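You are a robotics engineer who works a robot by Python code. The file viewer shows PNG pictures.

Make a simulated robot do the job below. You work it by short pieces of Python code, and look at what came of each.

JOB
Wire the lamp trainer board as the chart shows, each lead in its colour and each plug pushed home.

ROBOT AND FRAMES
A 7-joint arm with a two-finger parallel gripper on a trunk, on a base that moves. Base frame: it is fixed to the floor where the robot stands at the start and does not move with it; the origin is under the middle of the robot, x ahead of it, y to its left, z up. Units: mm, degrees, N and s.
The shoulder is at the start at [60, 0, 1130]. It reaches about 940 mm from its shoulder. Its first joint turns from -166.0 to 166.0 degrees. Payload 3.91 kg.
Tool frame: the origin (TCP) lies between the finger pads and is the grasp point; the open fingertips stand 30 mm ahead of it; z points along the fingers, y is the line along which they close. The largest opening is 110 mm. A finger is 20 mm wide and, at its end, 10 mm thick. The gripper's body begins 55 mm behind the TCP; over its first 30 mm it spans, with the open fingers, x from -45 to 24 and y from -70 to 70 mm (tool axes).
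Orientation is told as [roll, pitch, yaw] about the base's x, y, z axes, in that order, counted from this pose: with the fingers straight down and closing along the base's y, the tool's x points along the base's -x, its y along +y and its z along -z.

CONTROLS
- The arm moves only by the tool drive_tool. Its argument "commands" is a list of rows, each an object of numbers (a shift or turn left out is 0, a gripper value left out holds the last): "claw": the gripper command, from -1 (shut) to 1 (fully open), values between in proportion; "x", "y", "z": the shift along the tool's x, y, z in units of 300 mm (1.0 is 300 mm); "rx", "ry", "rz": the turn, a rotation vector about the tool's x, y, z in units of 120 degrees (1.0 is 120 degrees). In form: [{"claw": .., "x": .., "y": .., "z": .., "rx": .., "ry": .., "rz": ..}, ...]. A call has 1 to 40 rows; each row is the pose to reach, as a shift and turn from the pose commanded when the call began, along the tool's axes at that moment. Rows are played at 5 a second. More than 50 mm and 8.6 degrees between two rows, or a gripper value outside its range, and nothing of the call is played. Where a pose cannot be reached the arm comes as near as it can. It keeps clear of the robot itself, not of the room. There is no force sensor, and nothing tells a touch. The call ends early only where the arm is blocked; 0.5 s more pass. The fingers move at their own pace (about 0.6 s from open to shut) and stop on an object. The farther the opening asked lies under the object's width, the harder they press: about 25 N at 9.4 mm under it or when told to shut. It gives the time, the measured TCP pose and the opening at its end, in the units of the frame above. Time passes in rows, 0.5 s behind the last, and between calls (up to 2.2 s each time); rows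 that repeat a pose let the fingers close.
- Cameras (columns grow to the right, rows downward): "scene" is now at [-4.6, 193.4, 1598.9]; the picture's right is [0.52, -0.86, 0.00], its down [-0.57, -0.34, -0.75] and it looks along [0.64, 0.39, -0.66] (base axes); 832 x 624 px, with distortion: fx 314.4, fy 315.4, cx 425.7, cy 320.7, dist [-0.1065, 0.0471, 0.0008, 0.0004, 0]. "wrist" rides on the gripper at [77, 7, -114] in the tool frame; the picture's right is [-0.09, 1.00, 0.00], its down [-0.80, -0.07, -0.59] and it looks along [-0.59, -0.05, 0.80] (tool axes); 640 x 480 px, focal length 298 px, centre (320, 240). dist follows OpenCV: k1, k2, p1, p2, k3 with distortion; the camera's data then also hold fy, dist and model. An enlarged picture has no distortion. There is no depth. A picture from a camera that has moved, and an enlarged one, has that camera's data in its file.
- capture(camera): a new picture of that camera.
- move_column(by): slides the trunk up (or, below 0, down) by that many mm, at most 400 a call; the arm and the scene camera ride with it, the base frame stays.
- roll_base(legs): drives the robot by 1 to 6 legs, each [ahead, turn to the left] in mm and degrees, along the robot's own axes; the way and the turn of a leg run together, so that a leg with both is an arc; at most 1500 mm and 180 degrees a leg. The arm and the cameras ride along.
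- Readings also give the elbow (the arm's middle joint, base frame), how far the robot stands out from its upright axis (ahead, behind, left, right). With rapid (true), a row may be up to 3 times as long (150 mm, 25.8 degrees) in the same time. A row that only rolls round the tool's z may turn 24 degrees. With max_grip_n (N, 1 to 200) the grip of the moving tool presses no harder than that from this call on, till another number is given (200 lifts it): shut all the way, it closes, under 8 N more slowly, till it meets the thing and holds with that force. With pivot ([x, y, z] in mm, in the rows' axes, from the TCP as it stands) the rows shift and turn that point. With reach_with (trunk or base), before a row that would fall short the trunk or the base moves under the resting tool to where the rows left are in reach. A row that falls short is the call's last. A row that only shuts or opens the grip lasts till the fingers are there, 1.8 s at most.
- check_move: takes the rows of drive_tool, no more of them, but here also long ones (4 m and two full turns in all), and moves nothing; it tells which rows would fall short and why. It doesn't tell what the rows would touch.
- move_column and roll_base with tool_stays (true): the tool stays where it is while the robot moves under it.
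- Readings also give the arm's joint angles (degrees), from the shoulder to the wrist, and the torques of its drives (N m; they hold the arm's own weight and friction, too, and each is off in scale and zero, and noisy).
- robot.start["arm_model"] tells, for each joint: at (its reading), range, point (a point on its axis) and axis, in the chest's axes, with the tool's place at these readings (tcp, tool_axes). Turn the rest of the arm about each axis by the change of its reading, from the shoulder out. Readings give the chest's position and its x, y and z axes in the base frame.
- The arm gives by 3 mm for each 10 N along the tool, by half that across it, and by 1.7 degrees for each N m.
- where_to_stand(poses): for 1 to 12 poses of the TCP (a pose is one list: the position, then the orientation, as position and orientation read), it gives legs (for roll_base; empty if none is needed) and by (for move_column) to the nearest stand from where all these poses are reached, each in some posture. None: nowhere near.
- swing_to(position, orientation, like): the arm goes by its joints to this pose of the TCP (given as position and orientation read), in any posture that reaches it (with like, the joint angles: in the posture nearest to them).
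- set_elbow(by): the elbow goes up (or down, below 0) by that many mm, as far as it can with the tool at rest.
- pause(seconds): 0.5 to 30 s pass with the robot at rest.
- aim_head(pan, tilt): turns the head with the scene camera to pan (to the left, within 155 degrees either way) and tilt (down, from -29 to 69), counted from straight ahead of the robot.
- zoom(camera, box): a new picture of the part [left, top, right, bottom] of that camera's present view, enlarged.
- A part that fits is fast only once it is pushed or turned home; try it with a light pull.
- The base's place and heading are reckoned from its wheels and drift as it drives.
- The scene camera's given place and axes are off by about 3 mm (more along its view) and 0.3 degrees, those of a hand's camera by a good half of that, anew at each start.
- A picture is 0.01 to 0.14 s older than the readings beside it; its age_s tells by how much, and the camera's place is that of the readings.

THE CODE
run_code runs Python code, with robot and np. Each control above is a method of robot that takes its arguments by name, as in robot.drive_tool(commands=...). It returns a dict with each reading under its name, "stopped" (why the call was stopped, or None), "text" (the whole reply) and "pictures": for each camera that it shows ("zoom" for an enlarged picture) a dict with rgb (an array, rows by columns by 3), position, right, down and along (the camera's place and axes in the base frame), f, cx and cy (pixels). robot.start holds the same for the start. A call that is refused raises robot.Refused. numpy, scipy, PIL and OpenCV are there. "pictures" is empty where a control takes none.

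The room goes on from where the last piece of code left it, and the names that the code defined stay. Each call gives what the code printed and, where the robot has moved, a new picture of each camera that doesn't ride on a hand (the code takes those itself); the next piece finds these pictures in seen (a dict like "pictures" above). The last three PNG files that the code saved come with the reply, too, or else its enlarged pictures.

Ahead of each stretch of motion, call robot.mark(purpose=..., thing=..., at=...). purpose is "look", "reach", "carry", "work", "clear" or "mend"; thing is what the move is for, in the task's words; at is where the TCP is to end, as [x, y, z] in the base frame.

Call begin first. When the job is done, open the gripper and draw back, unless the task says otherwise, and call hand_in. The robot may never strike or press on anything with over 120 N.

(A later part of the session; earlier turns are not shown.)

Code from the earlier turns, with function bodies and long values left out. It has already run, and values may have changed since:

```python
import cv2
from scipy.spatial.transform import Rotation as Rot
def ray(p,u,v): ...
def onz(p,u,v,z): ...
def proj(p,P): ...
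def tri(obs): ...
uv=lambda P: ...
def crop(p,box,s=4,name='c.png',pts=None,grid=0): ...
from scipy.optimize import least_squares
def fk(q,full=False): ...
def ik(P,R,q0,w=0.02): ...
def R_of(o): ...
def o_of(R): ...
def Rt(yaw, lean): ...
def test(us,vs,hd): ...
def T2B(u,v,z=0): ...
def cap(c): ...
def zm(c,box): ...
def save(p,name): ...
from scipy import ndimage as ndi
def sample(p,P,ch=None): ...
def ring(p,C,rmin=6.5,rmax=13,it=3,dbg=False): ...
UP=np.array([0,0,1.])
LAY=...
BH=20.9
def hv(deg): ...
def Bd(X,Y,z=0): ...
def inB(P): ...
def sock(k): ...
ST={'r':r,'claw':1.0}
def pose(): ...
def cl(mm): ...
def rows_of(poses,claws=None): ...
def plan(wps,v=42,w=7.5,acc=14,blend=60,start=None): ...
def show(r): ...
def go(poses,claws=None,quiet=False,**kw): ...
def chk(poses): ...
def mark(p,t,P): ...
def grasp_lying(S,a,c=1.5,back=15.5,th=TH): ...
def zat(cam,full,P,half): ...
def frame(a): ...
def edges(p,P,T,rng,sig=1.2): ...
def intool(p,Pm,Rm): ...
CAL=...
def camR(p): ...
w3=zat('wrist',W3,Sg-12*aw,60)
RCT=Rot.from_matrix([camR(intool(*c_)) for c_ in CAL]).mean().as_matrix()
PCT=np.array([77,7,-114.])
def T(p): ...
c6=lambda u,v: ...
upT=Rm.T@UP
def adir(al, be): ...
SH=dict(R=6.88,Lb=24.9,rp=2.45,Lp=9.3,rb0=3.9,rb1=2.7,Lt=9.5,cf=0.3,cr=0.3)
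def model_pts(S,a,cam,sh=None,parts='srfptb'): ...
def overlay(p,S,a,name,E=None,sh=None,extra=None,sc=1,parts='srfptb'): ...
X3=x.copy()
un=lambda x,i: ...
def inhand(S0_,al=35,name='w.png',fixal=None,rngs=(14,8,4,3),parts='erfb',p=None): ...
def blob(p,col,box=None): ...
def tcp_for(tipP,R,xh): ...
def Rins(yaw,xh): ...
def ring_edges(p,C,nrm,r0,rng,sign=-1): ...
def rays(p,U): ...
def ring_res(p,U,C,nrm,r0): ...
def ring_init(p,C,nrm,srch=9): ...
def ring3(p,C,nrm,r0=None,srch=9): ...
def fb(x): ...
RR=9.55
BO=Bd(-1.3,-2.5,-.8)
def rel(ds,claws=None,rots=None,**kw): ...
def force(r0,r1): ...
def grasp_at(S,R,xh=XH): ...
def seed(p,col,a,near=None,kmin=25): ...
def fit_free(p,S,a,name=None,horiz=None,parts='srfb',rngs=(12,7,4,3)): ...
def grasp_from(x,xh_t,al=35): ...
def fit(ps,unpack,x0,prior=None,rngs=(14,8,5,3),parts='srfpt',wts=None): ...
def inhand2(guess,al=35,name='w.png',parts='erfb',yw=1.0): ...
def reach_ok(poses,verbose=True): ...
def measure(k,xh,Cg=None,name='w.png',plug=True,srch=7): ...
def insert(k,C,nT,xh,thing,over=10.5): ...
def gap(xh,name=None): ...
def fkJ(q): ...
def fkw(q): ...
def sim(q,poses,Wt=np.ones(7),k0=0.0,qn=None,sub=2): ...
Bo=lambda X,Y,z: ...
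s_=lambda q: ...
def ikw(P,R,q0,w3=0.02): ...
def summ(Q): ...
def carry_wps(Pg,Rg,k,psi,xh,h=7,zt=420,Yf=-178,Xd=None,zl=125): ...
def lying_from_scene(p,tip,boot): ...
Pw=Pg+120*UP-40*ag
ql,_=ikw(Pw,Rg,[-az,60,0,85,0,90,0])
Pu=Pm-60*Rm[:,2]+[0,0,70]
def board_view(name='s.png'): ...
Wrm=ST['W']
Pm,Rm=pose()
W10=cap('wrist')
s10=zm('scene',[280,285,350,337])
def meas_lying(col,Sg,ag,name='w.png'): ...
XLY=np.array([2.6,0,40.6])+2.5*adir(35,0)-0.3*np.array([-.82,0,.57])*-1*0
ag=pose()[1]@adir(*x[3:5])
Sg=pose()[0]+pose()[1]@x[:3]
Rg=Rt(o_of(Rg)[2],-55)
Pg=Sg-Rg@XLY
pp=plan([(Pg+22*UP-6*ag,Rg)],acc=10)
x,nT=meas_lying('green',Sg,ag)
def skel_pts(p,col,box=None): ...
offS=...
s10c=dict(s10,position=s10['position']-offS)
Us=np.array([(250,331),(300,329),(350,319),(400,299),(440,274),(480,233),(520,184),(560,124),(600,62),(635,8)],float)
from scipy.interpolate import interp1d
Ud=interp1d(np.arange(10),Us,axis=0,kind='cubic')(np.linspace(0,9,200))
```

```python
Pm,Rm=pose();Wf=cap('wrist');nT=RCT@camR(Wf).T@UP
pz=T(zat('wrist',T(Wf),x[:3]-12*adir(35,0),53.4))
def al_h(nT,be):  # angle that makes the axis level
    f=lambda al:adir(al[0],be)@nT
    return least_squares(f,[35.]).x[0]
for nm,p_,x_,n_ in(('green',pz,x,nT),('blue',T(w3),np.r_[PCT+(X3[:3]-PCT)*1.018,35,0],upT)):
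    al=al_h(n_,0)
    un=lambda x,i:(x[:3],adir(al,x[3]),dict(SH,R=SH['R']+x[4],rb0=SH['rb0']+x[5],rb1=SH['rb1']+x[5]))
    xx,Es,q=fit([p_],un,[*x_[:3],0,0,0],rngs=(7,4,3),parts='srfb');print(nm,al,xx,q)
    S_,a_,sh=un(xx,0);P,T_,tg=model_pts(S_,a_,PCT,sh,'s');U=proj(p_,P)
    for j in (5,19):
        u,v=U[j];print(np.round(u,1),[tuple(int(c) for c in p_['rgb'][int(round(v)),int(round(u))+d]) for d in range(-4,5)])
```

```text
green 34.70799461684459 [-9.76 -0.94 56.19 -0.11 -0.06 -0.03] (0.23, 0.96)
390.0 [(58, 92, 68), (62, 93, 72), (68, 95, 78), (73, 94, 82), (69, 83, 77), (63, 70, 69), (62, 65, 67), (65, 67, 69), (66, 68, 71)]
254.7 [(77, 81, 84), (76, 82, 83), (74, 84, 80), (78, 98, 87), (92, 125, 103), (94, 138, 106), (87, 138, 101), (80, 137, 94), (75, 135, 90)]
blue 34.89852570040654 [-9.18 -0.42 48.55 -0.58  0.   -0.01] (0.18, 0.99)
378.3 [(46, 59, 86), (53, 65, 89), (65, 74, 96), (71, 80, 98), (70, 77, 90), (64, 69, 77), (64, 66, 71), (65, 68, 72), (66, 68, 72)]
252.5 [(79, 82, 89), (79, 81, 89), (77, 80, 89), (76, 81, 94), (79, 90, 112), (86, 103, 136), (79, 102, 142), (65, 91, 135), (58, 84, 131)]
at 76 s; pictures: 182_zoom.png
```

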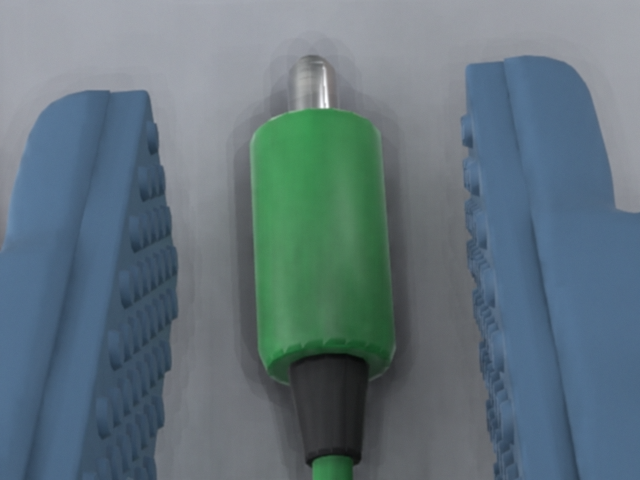

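```python
SH['R']=6.975
XLY=np.array([2.6,0,40.6])+2.5*adir(35,0)
def meas_lying(col,Sg,ag,name='w.png'):
    Pm,Rm=pose();Wf=cap('wrist');nT=RCT@camR(Wf).T@UP;St=Rm.T@(Sg-Pm);at=Rm.T@ag
    p=T(zat('wrist',T(Wf),St-12*at,53.4))
    S_,a_=seed(p,col,at,near=proj(p,St-13*at)[0],kmin=25)
    x,q=fit_free(p,S_,a_,None);al=al_h(nT,x[4])
    un=lambda x,i:(x[:3],adir(al,x[3]),dict(SH,R=SH['R']+x[4],rb0=SH['rb0']+x[4]/2,rb1=SH['rb1']+x[4]/2))
    xx,Es,q=fit([p],un,[*x[:3],x[4],0],rngs=(7,4,3),parts='srfb');x=np.r_[xx[:3],al,xx[3]]
    if name: save(np.hstack([overlay(p,x[:3],adir(*x[3:5]),None),Wf['rgb']]),name)
    Sw=Pm+Rm@x[:3];print('plug',x,'dR %.2f'%xx[4],q,'world',inB(Sw),'vs guess',inB(Sw)-inB(Sg));ST['q']=q
    return x,nT
def inhand2(guess,al=35,name='w.png',parts='erfb',yw=1.0,alw=0.0):
    Wf=cap('wrist');ST['W']=Wf;p=zat('wrist',T(Wf),np.array(guess)-12*adir(al,0),53.4);best=None
    for ds in (0,-1.5,1.5,-3,3,-4.5,4.5,6,-6,7.5):
        un=lambda x,i:(x[:3],adir(x[3],x[4]),SH)
        x,Es,q=fit([T(p)],un,[*(np.array(guess)+ds*np.array([.9,0,.43])),al,0],rngs=(12,7,4,3),parts=parts,prior=lambda x:np.r_[np.array([x[1],x[4]])*yw,np.ones(12)*(x[3]-al)*alw])
        if best is None or (q[1],-q[0])>(best[2][1],-best[2][0]): best=(x,Es,q)
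        if q[1]>=.8: break
    x,Es,q=best;a=adir(x[3],x[4])
    if name: overlay(T(p),x[:3],a,name,Es[0],sc=1.2)
    Sx=PCT+(x[:3]-PCT)/1.018
    print('in hand',x,q,'finger clearance %.1f'%((Sx-[10,0,30])@a),'axis at fingertip x=%.1f'%(Sx[0]-(Sx[2]-30)*a[0]/a[2]))
    ST['q']=q
    return x
def grip_lying(x,op=27):
    Pg,Rg=grasp_from(x,XLY,al=x[3]);Pm,Rm=pose()
    pp=plan([(Pg+(Pm-Pg)*[.15,.15,.55],Rg),(Pg,Rg)],v=20,acc=8,blend=8)
    go(pp+[pp[-1]]*2,[cl(op)]*(len(pp)+1)+[-1])
    return inhand2(XLY,x[3],alw=.3)
x=np.array([-9.76,-0.94,56.19,34.7,-0.11])
xh=grip_lying(x)
def carry_wps(Pg,Rg,k,psi,xh,h=7,zt=400,Yf=-180,Xd=None,zl=130,psid=72,off=(0,0)):
    X,Y=LAY[k];b=inB(Pg);Ri=Rins(BH+psi,xh);Pa=tcp_for(Bd(X+off[0],Y+off[1],h),Ri,xh);ba=inB(Pa)
    Xd=max(X+15,60) if Xd is None else Xd
    wps=[(Pg+[0,0,45],Rg),(Bd(b[0]+5,90,zt-20),Rt(BH+0,-8)),(Bd(-150,50,zt),Rt(BH+28,-3)),(Bd(Xd+10,Yf,zt-25),Rt(BH+60,0)),(Bd(Xd,Yf,zl),Rt(BH+psid,18)),
         (Bd(ba[0]*.7+Xd*.3,ba[1]-65,zl-10),Rt(BH+(psi+psid)/2,33)),(Pa+[0,0,45],Ri),(Pa,Ri)]
    return wps,[40,150,150,130,100,50,35]
Pm,Rm=pose();wps,bl=carry_wps(Pm,Rm,'2',32,xh,h=16,Xd=75);pp=plan(wps,blend=bl,v=46,acc=10);summ(sim(ST['r']['joint angles'],pp));reach_ok(pp)
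```

```text
t 77.7 P [464.7, 379.0, 875.3] B [-479.42   -3.7   -21.4 ] o [0.4, 55.3, 18.4] open 12.3 q [65.7, 62.5, -0.6, 86.7, -8.2, 85.7, -6.1] tq [-0.28, -19.03, -0.16, -2.46, 0.05, 0.9, -0.08] stopped None
   err [ 2.56 -1.9  -0.14]
in hand [ 4.92 -0.08 42.72 34.59  0.16] (0.28, 0.98) finger clearance 6.0 axis at fingertip x=-0.7
  min [ -6.  12. -17.  82. -28.  -3. -11.] max [ 67.  62.  36. 121.  -3.  91.  36.] end [ -6.  38. -17. 113. -19.  -3.  36.] maxstep [ 6.  6.  9.  7.  4. 11.  4.]
41 rows: every row is in reach
at 78 s; pictures: scene, w.png
```

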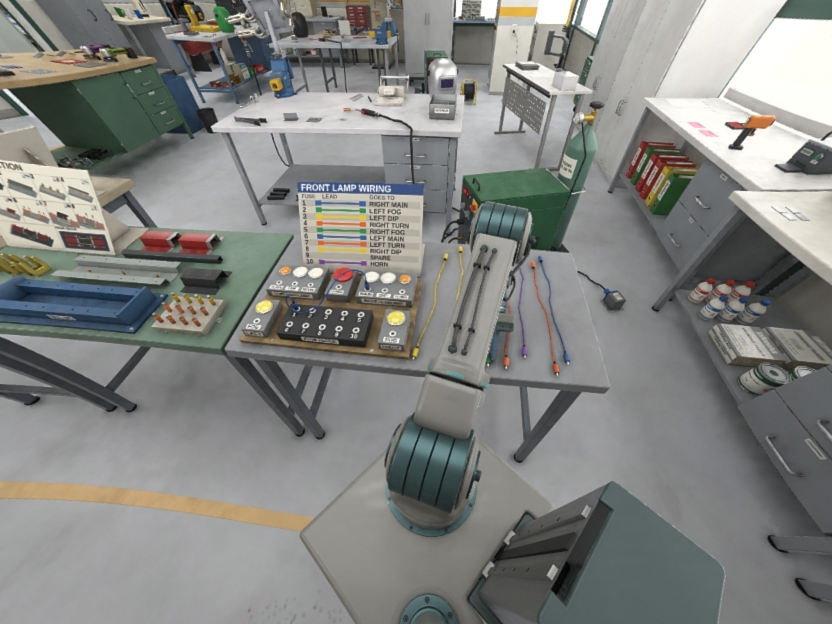

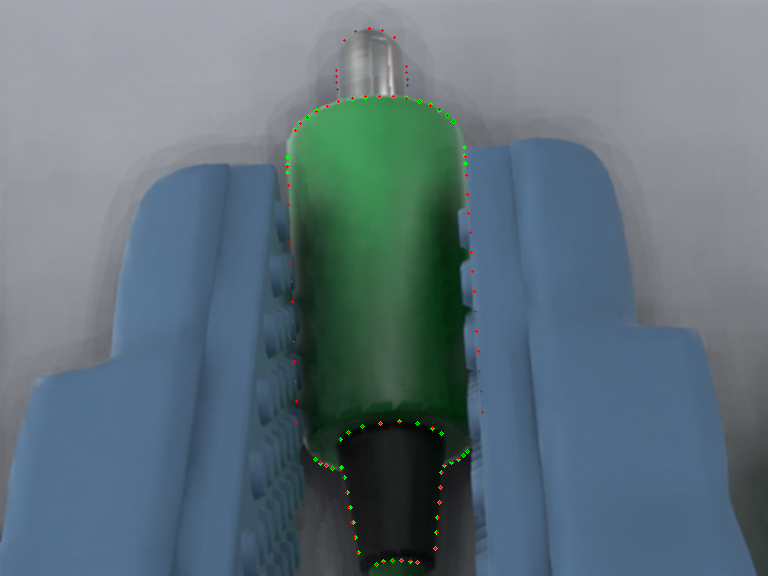

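```python
def plan40(wps,bl,v=46,acc=10,**kw):
    for vv in (v,47,48,49.5):
        pp=plan(wps,blend=bl,v=max(v,vv),acc=acc,w=7.5*max(v,vv)/46,**kw)
        if len(pp)<=40: break
    return pp
pp=plan40(wps,bl)
mark('carry','green lead, first plug to fuse 2',pp[-1][0])
if reach_ok(pp): go(pp)
def measure(k,xh,Cg=None,name='w.png',plug=True,srch=7,alw=.3):
    Pm,Rm=pose()
    if plug: xh=inhand2(xh[:3],xh[3],name=None,alw=alw)
    Wf=cap('wrist');CAL.append((Wf,Pm,Rm));nT=RCT@camR(Wf).T@UP;ST['W']=Wf
    Cg=Rm.T@(sock(k)-Pm) if Cg is None else Cg
    p=zat('wrist',T(Wf),Cg*.8+.2*xh[:3],53.4);ST['p']=p
    C,U,q=ring3(T(p),Cg,nT,srch=srch)
    a=adir(*xh[3:5]);tip=xh[:3]+SH['Lp']*a;d=C-tip;h=-(d@nT);lat=d+h*nT;fw=np.cross([0,1,0],nT)
    print('ring',C,q,'board',inB(Pm+Rm@C)-[*LAY[k],0],'| tip height %.2f  off fwd %.2f side %.2f | tilt %.1f %.1f'%(h,lat@fw,lat[1],np.degrees(a@fw),np.degrees(a[1]+nT[1])))
    im=overlay(T(p),xh[:3],a,None,U,sc=1,extra=[C,tip-h*nT])
    if name: save(np.hstack([im,Wf['rgb']]),name)
    ST['rq']=q
    return C,nT,xh
C,nT,xh=measure('2',xh)
sb=board_view()
```

```text
40 rows: every row is in reach
t 86.1 P [320.4, 880.8, 959.4] B [40.84 40.51 62.7 ] o [-0.3, -34.8, 53.4] open 12.4 q [-6.7, 38.0, -17.2, 112.7, -18.1, -3.3, 34.7] tq [0.38, -16.23, -2.11, -3.62, -0.06, -0.66, -0.1] stopped None
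   err [-0.83  1.17 -1.03]
in hand [ 4.95  0.02 43.04 35.82  0.44] (0.55, 0.95) finger clearance 6.1 axis at fingertip x=-1.2
ring [18.21 -3.9  63.69] (63, 0.022) board [-1.23  2.72  0.02] | tip height 14.74  off fwd 1.07 side -4.06 | tilt -1.1 0.2
at 86 s; pictures: scene, w.png, s.png
```

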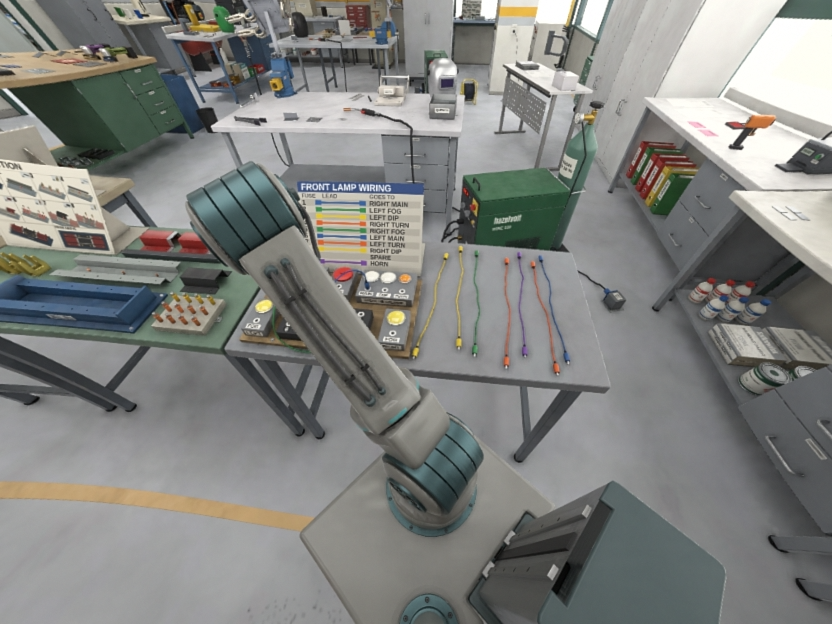

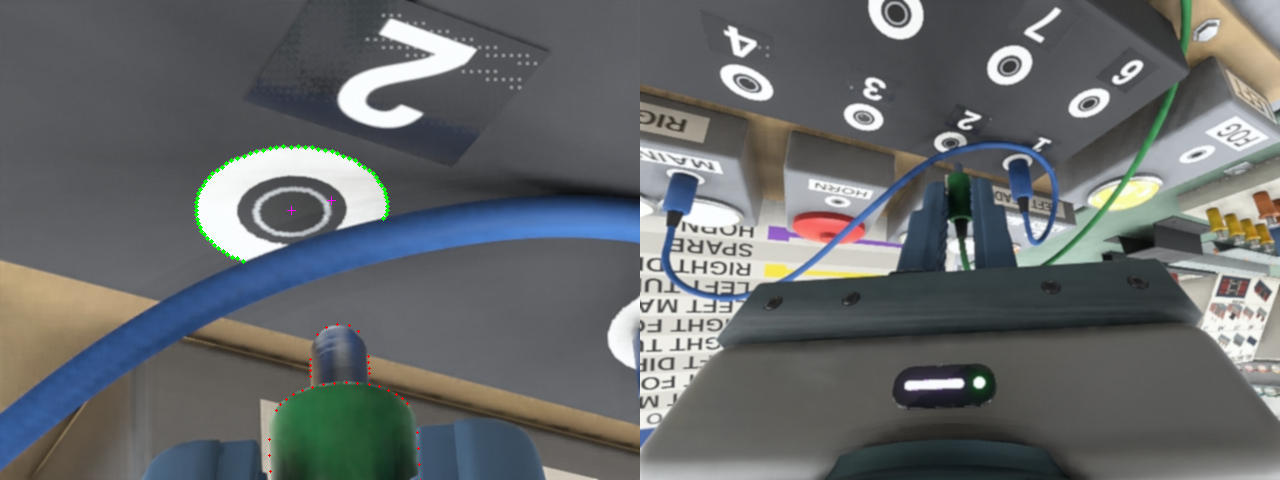

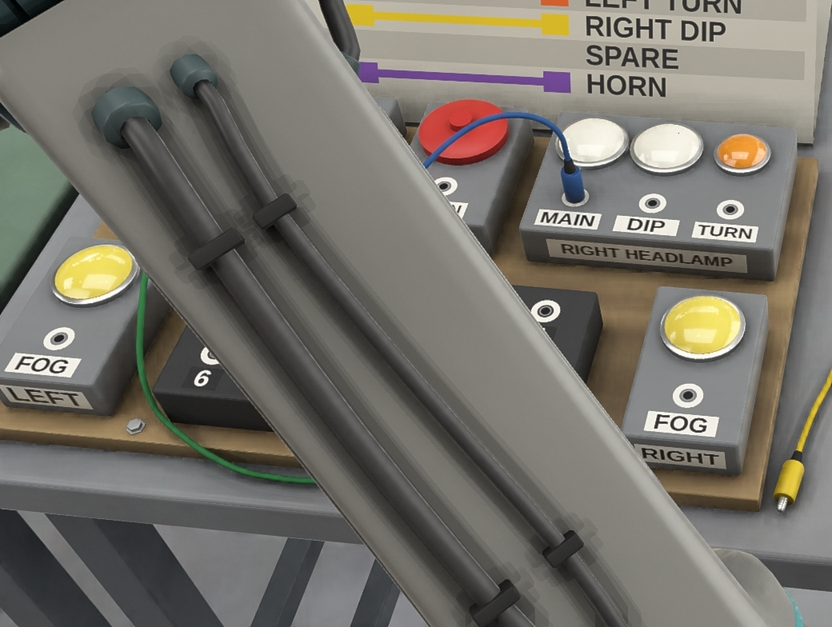

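```python
Pm,Rm=pose()
def W_(p,Ck,Ct,Rw=None):
    """wrist picture in the base frame, tied to socket k's ring"""
    Rw=camR(ST['W'])@RCT.T if Rw is None else Rw
    q=T(p);q['position']=Ck+Rw@(PCT-Ct)
    for k_ in('right','down','along'): q[k_]=Rw@q[k_]
    return q
pw=W_(ST['p'],sock('2'),C);Rw=camR(ST['W'])@RCT.T
for u,v in [(620,220),(540,217),(460,223),(400,234),(340,249),(280,270),(220,297),(160,329),(80,381),(10,438)]:
    rs=[tri([(pw,u,v),(s10c,*U_)]) for U_ in Ud];i=np.argmin([r_[1][0] for r_ in rs]);X_=rs[i][0]
    d=X_-sock('2');print(inB(X_),round(rs[i][1][0],2),'fwd %.1f left %.1f'%(d@hv(53.4),d@hv(143.4)))
```

```text
[83.31 48.01 -2.35] 0.05 fwd 9.4 left 33.5
[70.65 44.89  3.34] 0.06 fwd -0.0 left 24.5
[59.63 42.53  9.04] 0.14 fwd -8.0 left 16.5
[52.29 41.71 13.02] 0.01 fwd -12.6 left 10.7
[46.04 42.01 16.24] 0.11 fwd -15.7 left 5.3
[39.61 41.21 20.8 ] 0.09 fwd -19.8 left 0.3
[32.75 38.45 27.24] 0.07 fwd -25.8 left -4.0
[26.66 36.72 32.9 ] 0.01 fwd -30.6 left -8.2
[19.23 34.38 40.7 ] 0.04 fwd -36.5 left -13.2
[12.73 30.24 49.17] 0.0 fwd -43.5 left -16.5
at 86 s; pictures: none, as the robot has not moved
```

```python
def gap(xh,name=None):
    xh=inhand2(xh[:3],xh[3],name=None,alw=.1);Wf=ST['W'];nT=RCT@camR(Wf).T@UP
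    a=adir(*xh[3:5]);p=T(zat('wrist',T(Wf),xh[:3]-2*a,53.4))
    e1=PCT-xh[:3];e1=e1-(e1@nT)*nT;e1/=np.linalg.norm(e1);e2=np.cross(nT,e1)
    ph_=np.radians(np.linspace(-40,40,17));D=np.cos(ph_)[:,None]*e1+np.sin(ph_)[:,None]*e2
    gs=np.arange(-1.2,9,.02);I=np.nan_to_num(sample(p,xh[:3]+RR*D[:,None,:]+gs[None,:,None]*a)).min(-1)
    dg=-ndi.gaussian_filter1d(I,5,axis=1,order=1,mode='nearest').mean(0)
    pk=[i for i in range(1,len(gs)-1) if dg[i]>dg[i-1] and dg[i]>=dg[i+1] and dg[i]>.4*dg.max()];g=gs[pk[0]] if pk else 99
    print('gap %.2f'%g,[float(round(gs[i],2)) for i in pk],'tilt %.1f'%np.degrees(a@np.cross([0,1,0],nT)))
    if name: save(np.hstack([overlay(p,xh[:3],a,None,None,sc=1,extra=(xh[:3]+RR*D+g*a)[::2],parts='f'),Wf['rgb']]),name)
    return g,xh
g,xh=insert('fuse 2',C,nT,xh,'green plug')
```

```text
t 88.1 P [324.5, 881.0, 939.1] B [39.57 44.41 42.4 ] o [-0.4, -35.3, 53.2] open 12.6 q [-7.6, 41.2, -18.8, 112.7, -16.7, -6.8, 34.6] tq [-1.0, -13.83, -0.5, -1.37, -0.16, 0.43, -0.09] stopped None
   err [0.21 1.75 4.51]
force [3.23 1.92 3.17]
in hand [ 5.35 -0.1  42.19 39.56  0.14] (0.97, 0.74) finger clearance 5.1 axis at fingertip x=-1.2
gap 2.70 [2.7] tilt -4.2
at 88 s; pictures: scene, w.png
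```

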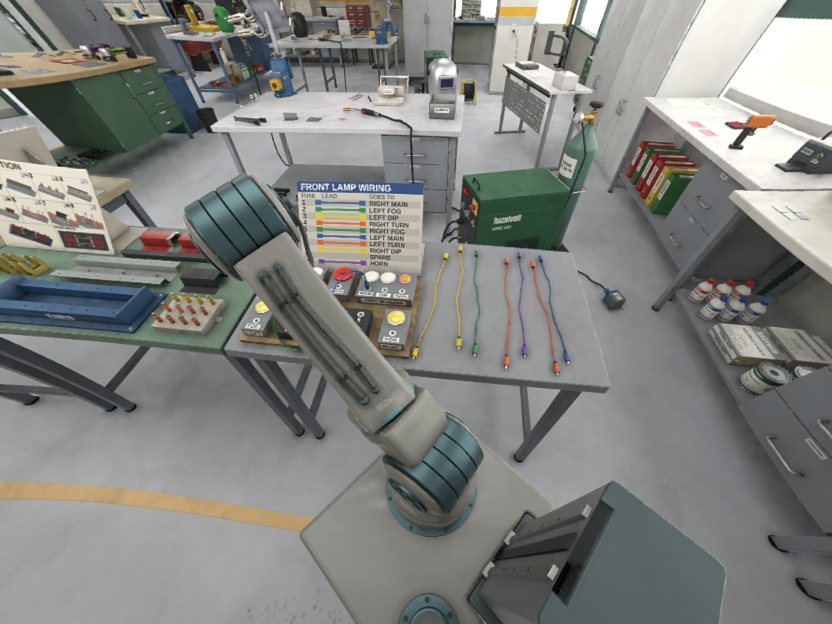

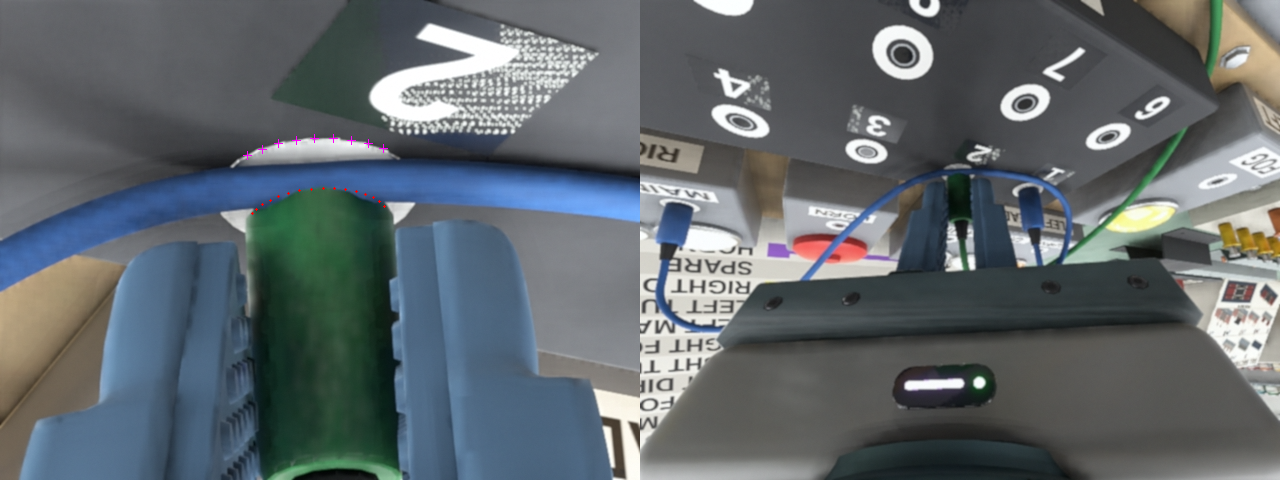

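```python
Pm,Rm=pose();mark('mend','blue cable under the green plug at fuse 2',Pm+[0,0,12])
rel([5*nT,10*nT,14.5*nT])
C,nT,xh=measure('2',xh,xh[:3]-13*nT,alw=.1)
```

```text
t 89.2 P [322.0, 880.2, 949.9] B [39.71 41.79 53.2 ] o [-0.4, -34.8, 53.5] open 12.6 q [-6.6, 39.4, -17.5, 112.7, -17.4, -4.6, 34.2] tq [0.68, -15.93, -2.11, -3.75, -0.01, -0.61, -0.07] stopped None
   err [-2.41 -0.7  -3.7 ]
in hand [ 5.9  -0.07 41.72 40.77  0.16] (0.53, 0.88) finger clearance 4.9 axis at fingertip x=-0.6
ring [12.85 -1.08 54.48] (58, 0.039) board [-0.46  1.78  1.14] | tip height 4.71  off fwd 2.58 side -1.07 | tilt -6.0 -0.2
at 89 s; pictures: scene, w.png
```

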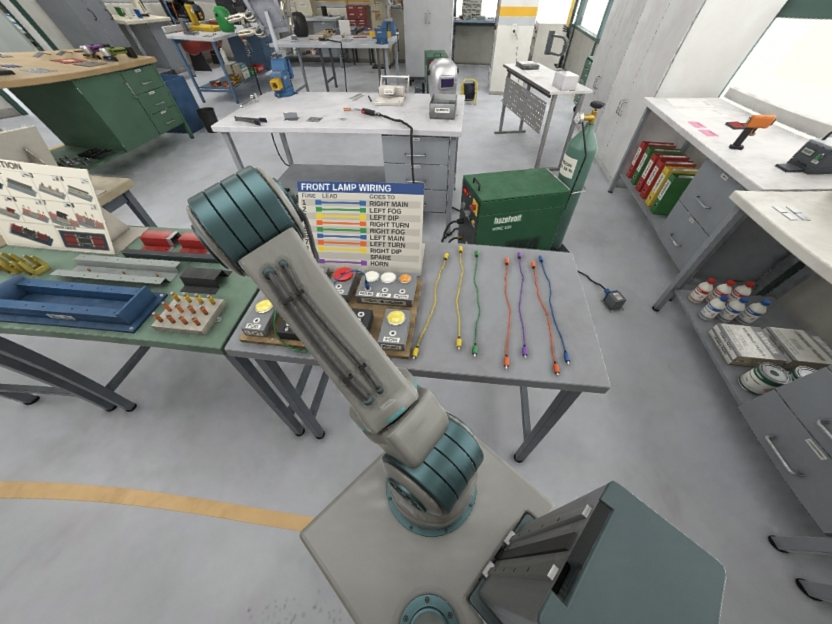

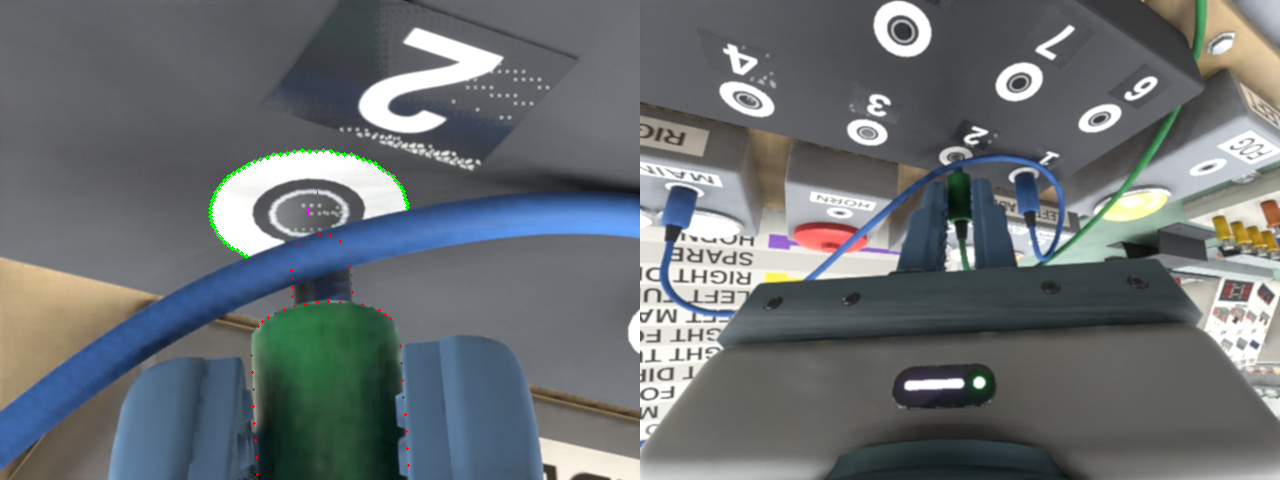

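```python
def tip_poses(xh,C,nT,pts):
    """poses that put the pin's tip at (fwd,left,up) from the ring, plug upright"""
    Pm,Rm=pose();a=adir(*xh[3:5]);tip=xh[:3]+SH['Lp']*a
    Rr=Rot.from_rotvec(np.cross(a,-nT)).as_matrix();fw=np.cross([0,1,0],nT);fw/=np.linalg.norm(fw);lf=np.cross(nT,fw)
    return [(Pm+Rm@(C+f*fw+l*lf+u*nT-Rr@tip),Rm@Rr) for f,l,u in pts]
pp=tip_poses(xh,C,nT,[(-2,1,3),(-8,3,2),(-17,5,2),(-25,7,2),(-28,8,2.5),(-26,8,9),(-16,5,14),(-6,2,12),(0,0,8)])
go(pp)
C,nT,xh=measure('2',xh,xh[:3]+(SH['Lp']+8)*adir(*xh[3:5]),alw=.1)
```

```text
t 91.4 P [322.7, 876.4, 951.6] B [35.91 41.09 54.9 ] o [-0.3, -40.8, 53.0] open 12.6 q [-14.6, 41.4, -26.6, 116.4, -14.6, -14.3, 36.3] tq [0.49, -15.34, -3.47, -3.43, 0.07, -0.59, -0.05] stopped None
   err [ 1.12 -1.23  0.56]
in hand [ 5.85 -0.06 41.81 40.72  0.24] (0.51, 0.88) finger clearance 5.0 axis at fingertip x=-0.7
ring [17.46  0.67 54.5 ] (67, 0.041) board [-1.86  1.75  2.23] | tip height 7.42  off fwd -0.52 side 0.65 | tilt -0.0 -0.0
at 91 s; pictures: scene, w.png
```

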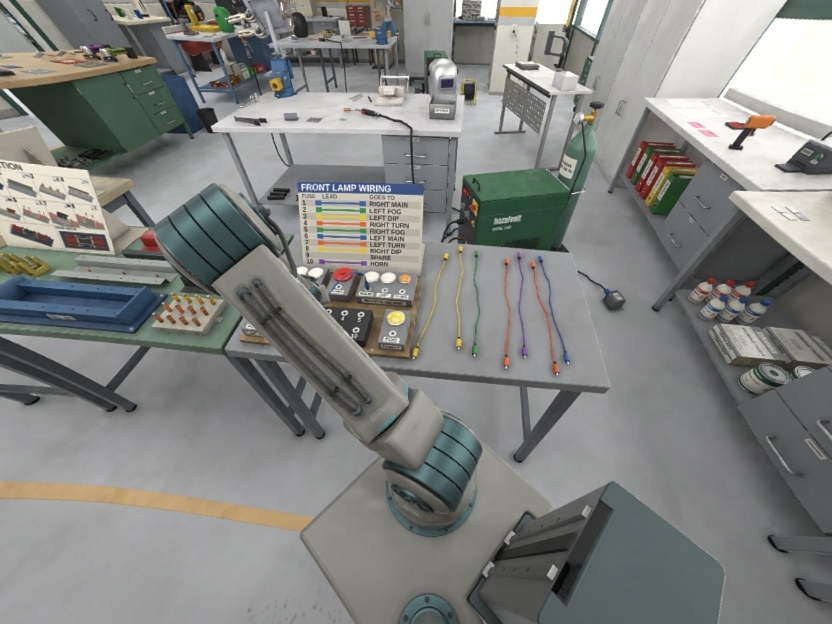

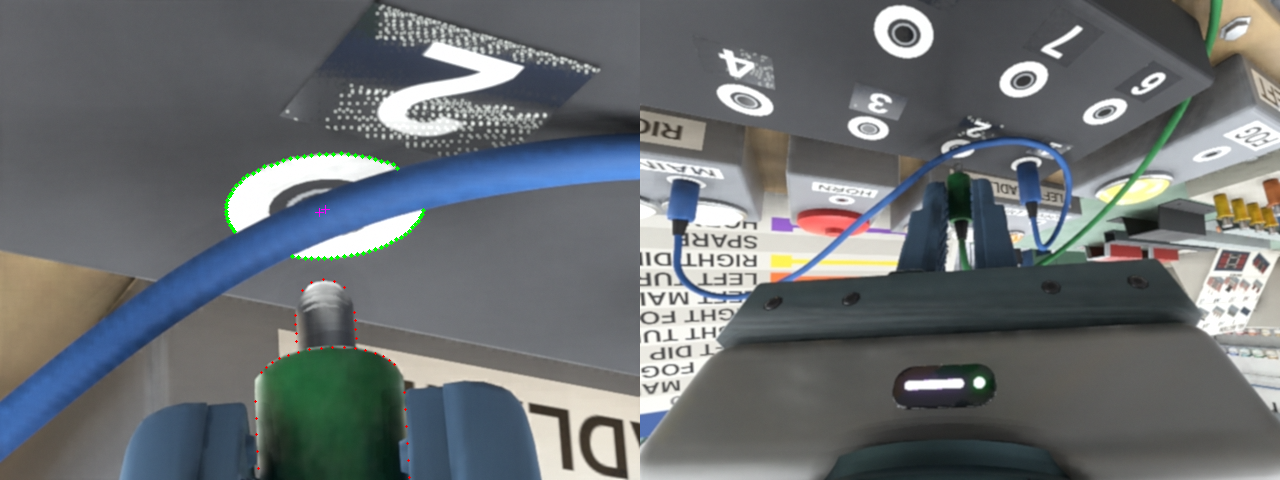

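```python
g,xh=insert('fuse 2',C,nT,xh,'green plug')
```

```text
t 93.1 P [322.1, 877.3, 933.0] B [36.97 40.85 36.3 ] o [-0.2, -41.1, 52.9] open 12.6 q [-14.9, 43.9, -26.8, 116.4, -13.3, -16.8, 36.1] tq [0.48, -15.77, -3.96, -2.36, 0.07, -0.23, -0.06] stopped None
   err [ 0.23  0.89 -1.1 ]
force [ 1.38  3.28 -2.3 ]
in hand [ 4.96 -0.07 42.77 39.81  0.39] (1.38, 0.53) finger clearance 5.3 axis at fingertip x=-2.1
gap -1.06 [-1.06, -0.56, 0.26, 0.74, 2.24, 5.06, 5.88] tilt 1.2
at 93 s; pictures: scene, w.png
```

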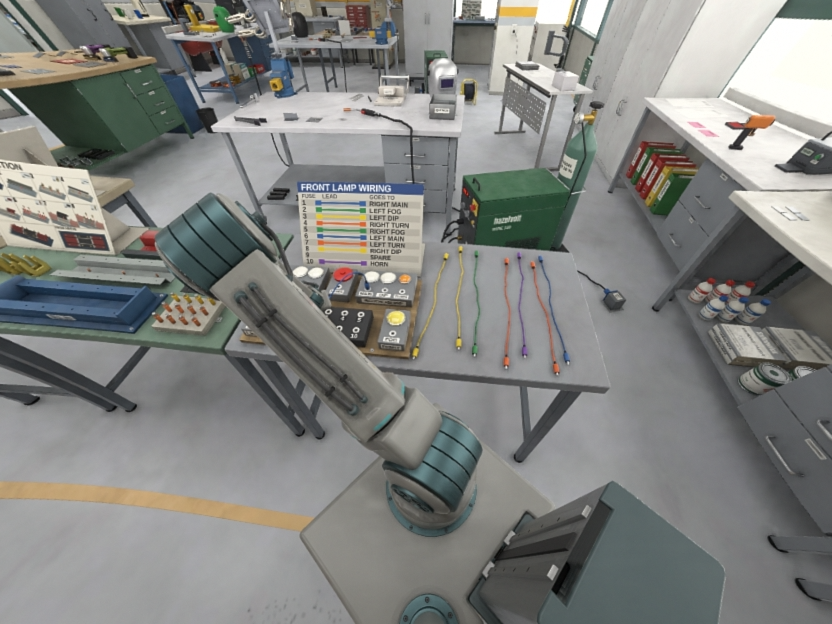

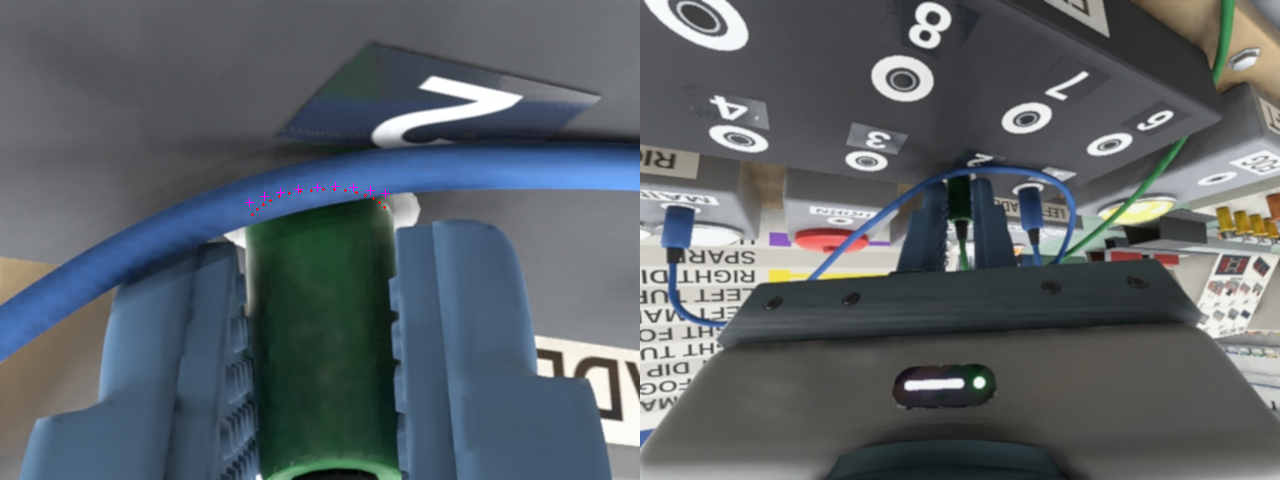

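```python
def board_pose(keys):
    """board frame in the tool frame from several rings: returns origin, rotation"""
    Pm,Rm=pose();Wf=cap('wrist');Rw=camR(Wf)@RCT.T;nT=Rw.T@UP;RS={}
    for k in keys:
        Ck=Rm.T@(sock(k)-Pm);p=T(zat('wrist',T(Wf),Ck,54));C,U,q=ring3(p,Ck,nT);RS[k]=(p,C,U);print(k,q,end=' ')
    R0b=Rw.T@Rot.from_euler('z',BH,degrees=True).as_matrix()
    def fb(x):
        Rb=Rot.from_rotvec(x[3:6]).as_matrix()@R0b
        return np.concatenate([ring_res(p,U,x[:3]+Rb@np.array([LAY[k][1],LAY[k][0],0]),Rb[:,2],RR) for k,(p,C,U) in RS.items()]+[x[3:6]*20])
    sol=least_squares(fb,[*(Rm.T@(BO-Pm)),0,0,0],loss='soft_l1',f_scale=.1)
    Rb=Rot.from_rotvec(sol.x[3:6]).as_matrix()@R0b;print('res',np.median(np.abs(sol.fun)).round(3),'rot',np.degrees(sol.x[3:6]))
    return sol.x[:3],Rb
O_,Rb=board_pose(['3','4','7','8','6'])
for S_ in (xh[:3],np.array([5.85,-.06,41.8])): print(Rb.T@(S_-O_)-[58.1,50,0])
```

```text
3 (90, 0.039) 4 (90, 0.021) 7 (90, 0.039) 8 (90, 0.021) 6 (90, 0.06) res 0.037 rot [-0.34  0.04 -0.  ]
[ 1.28  0.83 -0.31]
[ 0.16  0.16 -0.16]
at 93 s; pictures: 222_zoom.png, 223_zoom.png, 224_zoom.png
```

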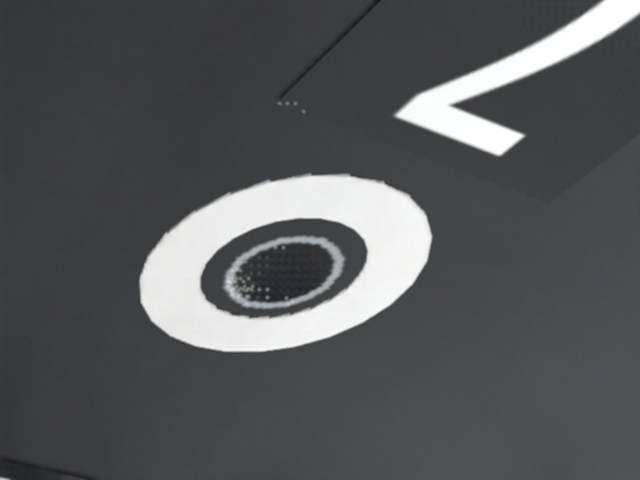

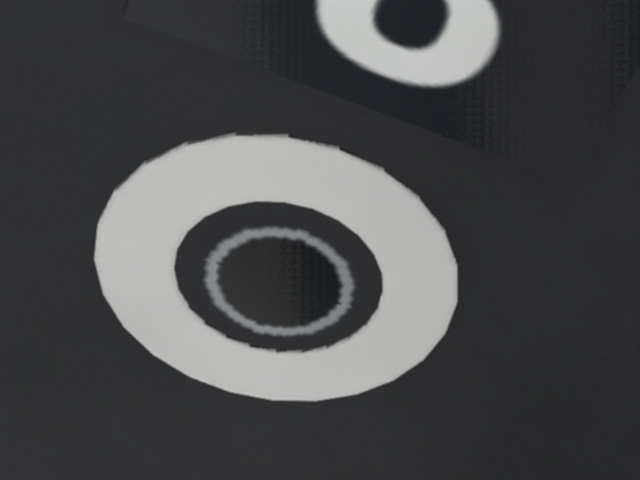

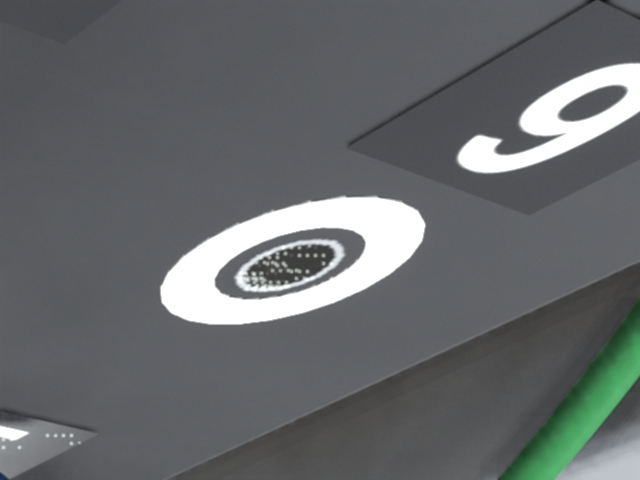

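```python
Pm,Rm=pose()
Pe=Bd(20,-150,100)
pp=[(Pm,Rm)]+plan([(Pm-50*Rm[:,2]+[0,0,15],Rm),(Bd(15,-40,125),Rt(BH+28,35)),(Pe,Rt(BH+20,30))],blend=[30,50])
summ(sim(ST['r']['joint angles'],pp))
mark('clear','green plug in fuse 2',Pe)
if reach_ok(pp): go(pp,[cl(30)]*len(pp))
W11=cap('wrist');save(W11,'w.png');sb=zm('scene',[225,270,425,420]);save(sb,'s.png')
```

```text
min [-57.  27. -49. 116. -13. -17.  35.] max [-15.  44. -27. 131.   1.   7.  48.] end [-57.  30. -49. 131.   1.   7.  48.] maxstep [10.  5.  6.  3.  4.  7.  4.]
10 rows: every row is in reach
t 95.7 P [148.2, 792.5, 998.7] B [  19.78 -151.86  102.  ] o [-0.1, -30.1, 41.3] open 29.6 q [-57.2, 30.2, -49.2, 131.6, 1.9, 6.7, 46.8] tq [0.68, -10.62, -3.87, -2.96, -0.06, -0.48, -0.11] stopped None
   err [-1.66 -0.87  2.  ]
at 96 s; pictures: scene, w.png, s.png
```

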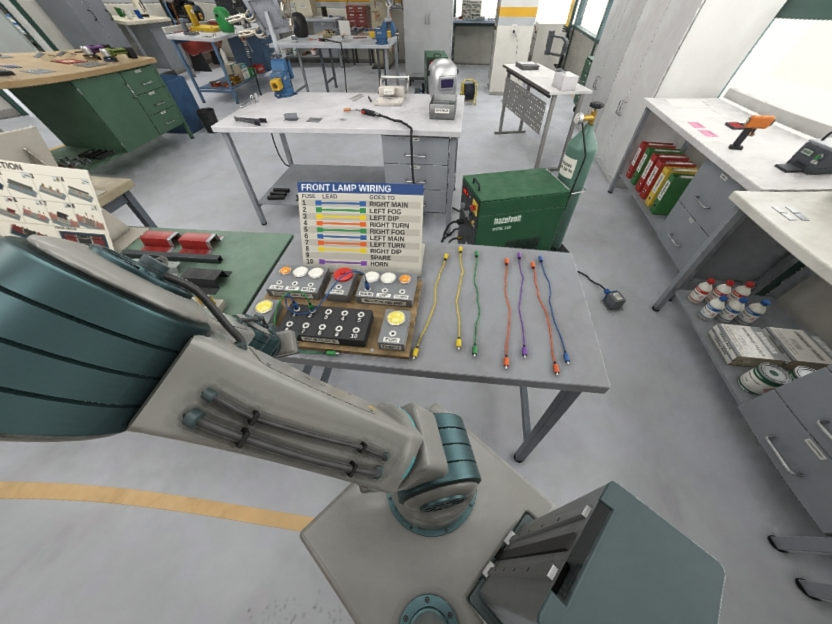

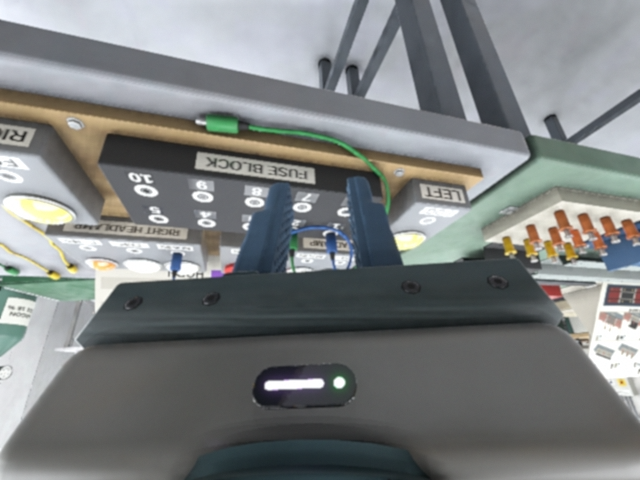

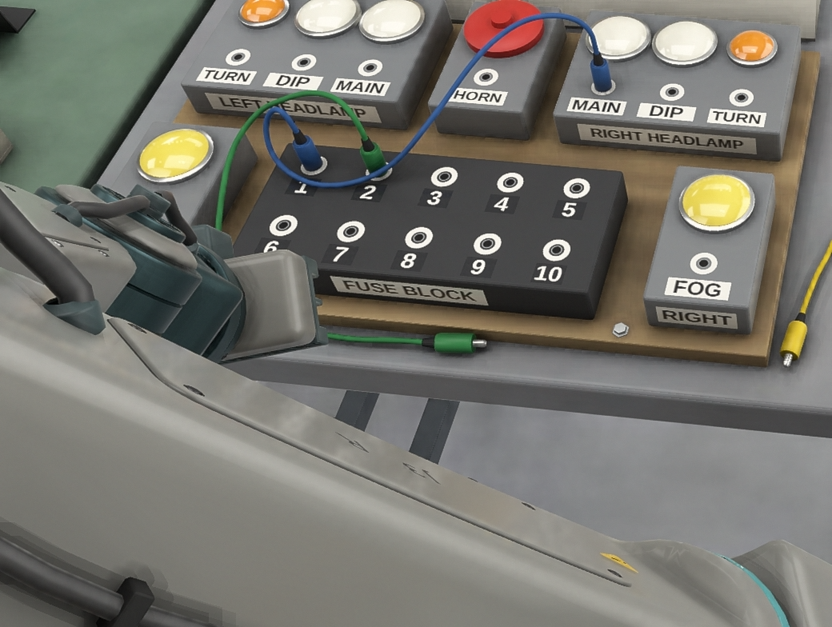

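```python
Pm,Rm=pose();O_,Rb=board_pose(['8','9','10','4','5'])
def tieB(p,O_,Rb):
    """wrist picture in base coordinates, tied to the board"""
    Rw=Rot.from_euler('z',BH,degrees=True).as_matrix()@Rb.T;q=T(p);q['position']=BO+Rw@(PCT-O_)
    for k_ in('right','down','along'): q[k_]=Rw@q[k_]
    return q
wz_=zm('wrist',[170,85,290,175]);p=T(wz_);at=Rb@np.array([0,-1,0.])
S_,a_=seed(p,'green',at)
un=lambda x,i:(x[:3],Rb@np.array([np.sin(x[3]),-np.cos(x[3]),x[4]]),SH)
x,Es,q=fit([p],un,[*S_,0,0],rngs=(12,7,4,3),parts='srfb');print((Rb.T@(x[:3]-O_))[[1,0,2]],np.degrees(x[3:]),q)
overlay(p,*un(x,0)[:2],'w.png',Es[0],sc=1.6)
sz=zm('scene',[300,332,360,372]);save(sz,'s.png')
```

```text
8 (90, 0.04) 9 (90, 0.039) 10 (90, 0.02) 4 (90, 0.041) 5 (90, 0.041) res 0.058 rot [-0.31  0.04 -0.06]
[-47.24 -58.11 -41.13] [1.96 2.97] (0.27, 0.93)
at 96 s; pictures: w.png, s.png
```

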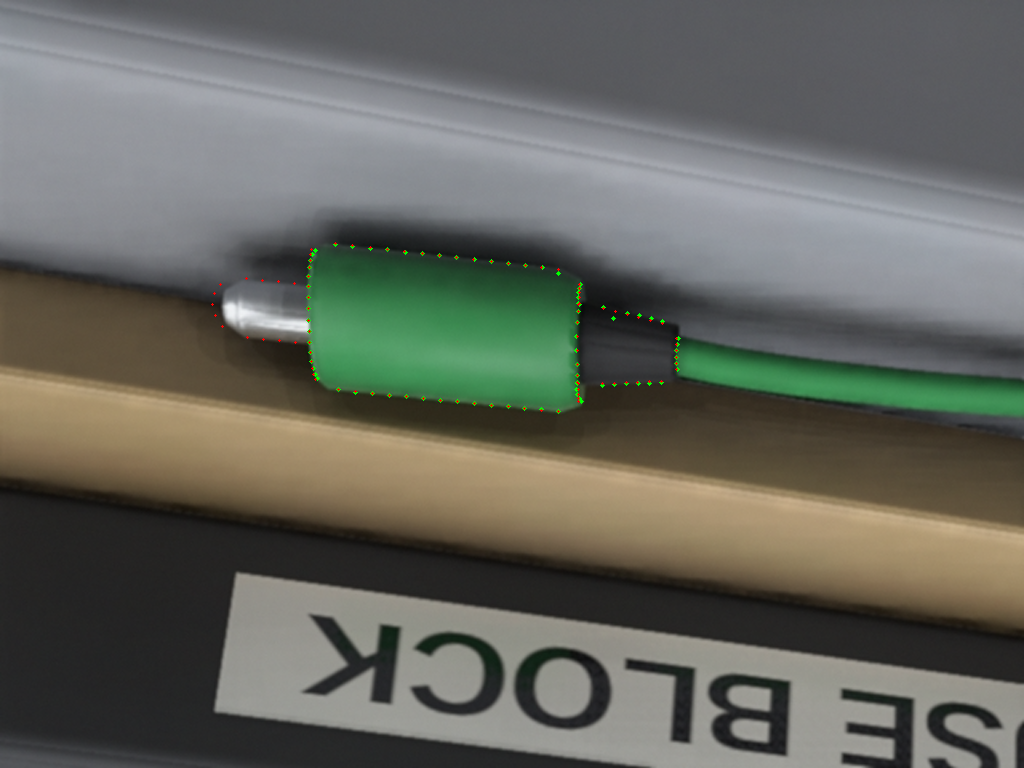

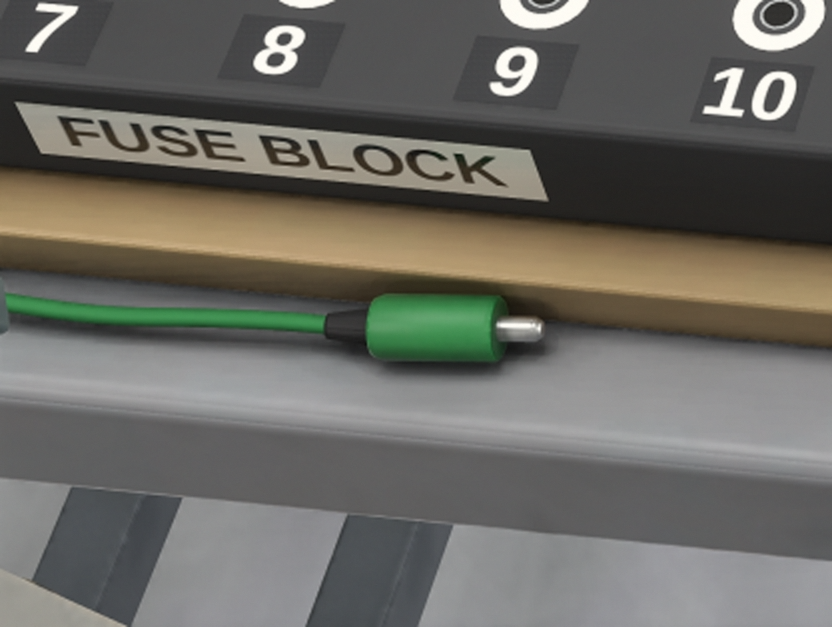

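```python
wc=zm('wrist',[300,110,420,260]);save(wc,'w.png');pw=tieB(wc,O_,Rb)
save(cv2.resize(sb['rgb'][60:400,150:520],None,fx=2.5,fy=2.5,interpolation=cv2.INTER_CUBIC),'s.png')
print(wc['rgb'].shape)
def centre_line(p,col,step=6):
    U=skel_pts(p,col);d=rays(p,U);return U,d
U,d=centre_line(pw,'green')
m=blob(pw,'green');dt=cv2.distanceTransform(m.astype(np.uint8),cv2.DIST_L2,5)
for u,v in U[::max(len(U)//25,1)]: print(u,v,round(float(dt[int(v),int(u)]),1),[inB(onz(pw,u,v,BO[2]+z))[:2] for z in(-46,-30,-10,10)])
```

```text
(480, 640, 3)
0.0 60.0 8.0 [array([ -1.69, -55.54]), array([ -2.59, -72.31]), array([ -3.71, -93.28]), array([  -4.83, -114.25])]
27.0 64.0 7.0 [array([  6.03, -55.77]), array([  4.53, -72.53]), array([  2.66, -93.48]), array([   0.8 , -114.42])]
51.0 66.0 8.0 [array([ 12.88, -56.6 ]), array([ 10.86, -73.29]), array([  8.33, -94.16]), array([   5.8 , -115.02])]
71.0 67.0 7.0 [array([ 18.6 , -57.56]), array([ 16.13, -74.18]), array([ 13.05, -94.95]), array([   9.96, -115.72])]
86.0 68.0 7.0 [array([ 22.92, -58.18]), array([ 20.12, -74.75]), array([ 16.61, -95.46]), array([  13.11, -116.18])]
101.0 70.0 7.0 [array([ 27.33, -58.41]), array([ 24.19, -74.96]), array([ 20.26, -95.65]), array([  16.33, -116.34])]
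125.0 72.0 7.0 [array([ 34.35, -59.26]), array([ 30.67, -75.74]), array([ 26.06, -96.35]), array([  21.45, -116.96])]
155.0 76.0 6.4 [array([ 43.36, -59.73]), array([ 38.97, -76.18]), array([ 33.49, -96.74]), array([  28.01, -117.31])]
188.0 84.0 6.4 [array([ 53.81, -58.81]), array([ 48.61, -75.33]), array([ 42.12, -95.99]), array([  35.63, -116.64])]
215.0 90.0 6.4 [array([ 62.48, -58.27]), array([ 56.62, -74.83]), array([ 49.29, -95.54]), array([  41.96, -116.24])]
237.0 97.0 7.2 [array([ 69.96, -56.94]), array([ 63.52, -73.61]), array([ 55.47, -94.44]), array([  47.41, -115.28])]
269.0 111.0 6.6 [array([ 81.73, -53.34]), array([ 74.38, -70.28]), array([ 65.18, -91.47]), array([  55.99, -112.65])]
299.0 131.0 7.0 [array([ 94.44, -46.75]), array([ 86.1, -64.2]), array([ 75.68, -86.02]), array([  65.26, -107.84])]
331.0 154.0 5.6 [array([109.23, -38.46]), array([ 99.74, -56.56]), array([ 87.89, -79.18]), array([  76.04, -101.8 ])]
346.0 169.0 5.6 [array([117.47, -32.27]), array([107.35, -50.85]), array([ 94.7 , -74.07]), array([ 82.05, -97.29])]
364.0 187.0 6.4 [array([127.9 , -24.44]), array([116.97, -43.62]), array([103.31, -67.6 ]), array([ 89.65, -91.58])]
380.0 201.0 6.4 [array([137.15, -18.19]), array([125.51, -37.85]), array([110.96, -62.44]), array([ 96.4 , -87.02])]
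394.0 216.0 5.6 [array([146.41, -10.9 ]), array([134.05, -31.13]), array([118.6 , -56.41]), array([103.15, -81.7 ])]
405.0 240.0 5.0 [array([157.87,   2.55]), array([144.63, -18.72]), array([128.07, -45.31]), array([111.51, -71.9 ])]
409.0 258.0 5.0 [array([165.44,  13.77]), array([151.6 ,  -8.37]), array([134.31, -36.05]), array([117.02, -63.72])]
409.0 272.0 5.0 [array([170.39,  23.28]), array([156.18,   0.4 ]), array([138.41, -28.19]), array([120.64, -56.79])]
411.0 290.0 6.0 [array([177.99,  36.06]), array([163.19,  12.19]), array([144.68, -17.64]), array([126.18, -47.47])]
408.0 309.0 6.0 [array([184.36,  50.99]), array([169.06,  25.97]), array([149.94,  -5.31]), array([130.82, -36.58])]
110.0 406.0 9.0 [array([ 76.75, 176.82]), array([ 69.79, 142.06]), array([61.08, 98.61]), array([52.36, 55.16])]
107.0 425.0 12.0 [array([ 80.08, 201.96]), array([ 72.85, 165.25]), array([ 63.82, 119.37]), array([54.79, 73.49])]
102.0 478.0 5.0 [array([ 93.27, 285.67]), array([ 85.02, 242.49]), array([ 74.72, 188.51]), array([ 64.41, 134.53])]
at 96 s; pictures: w.png, s.png
```

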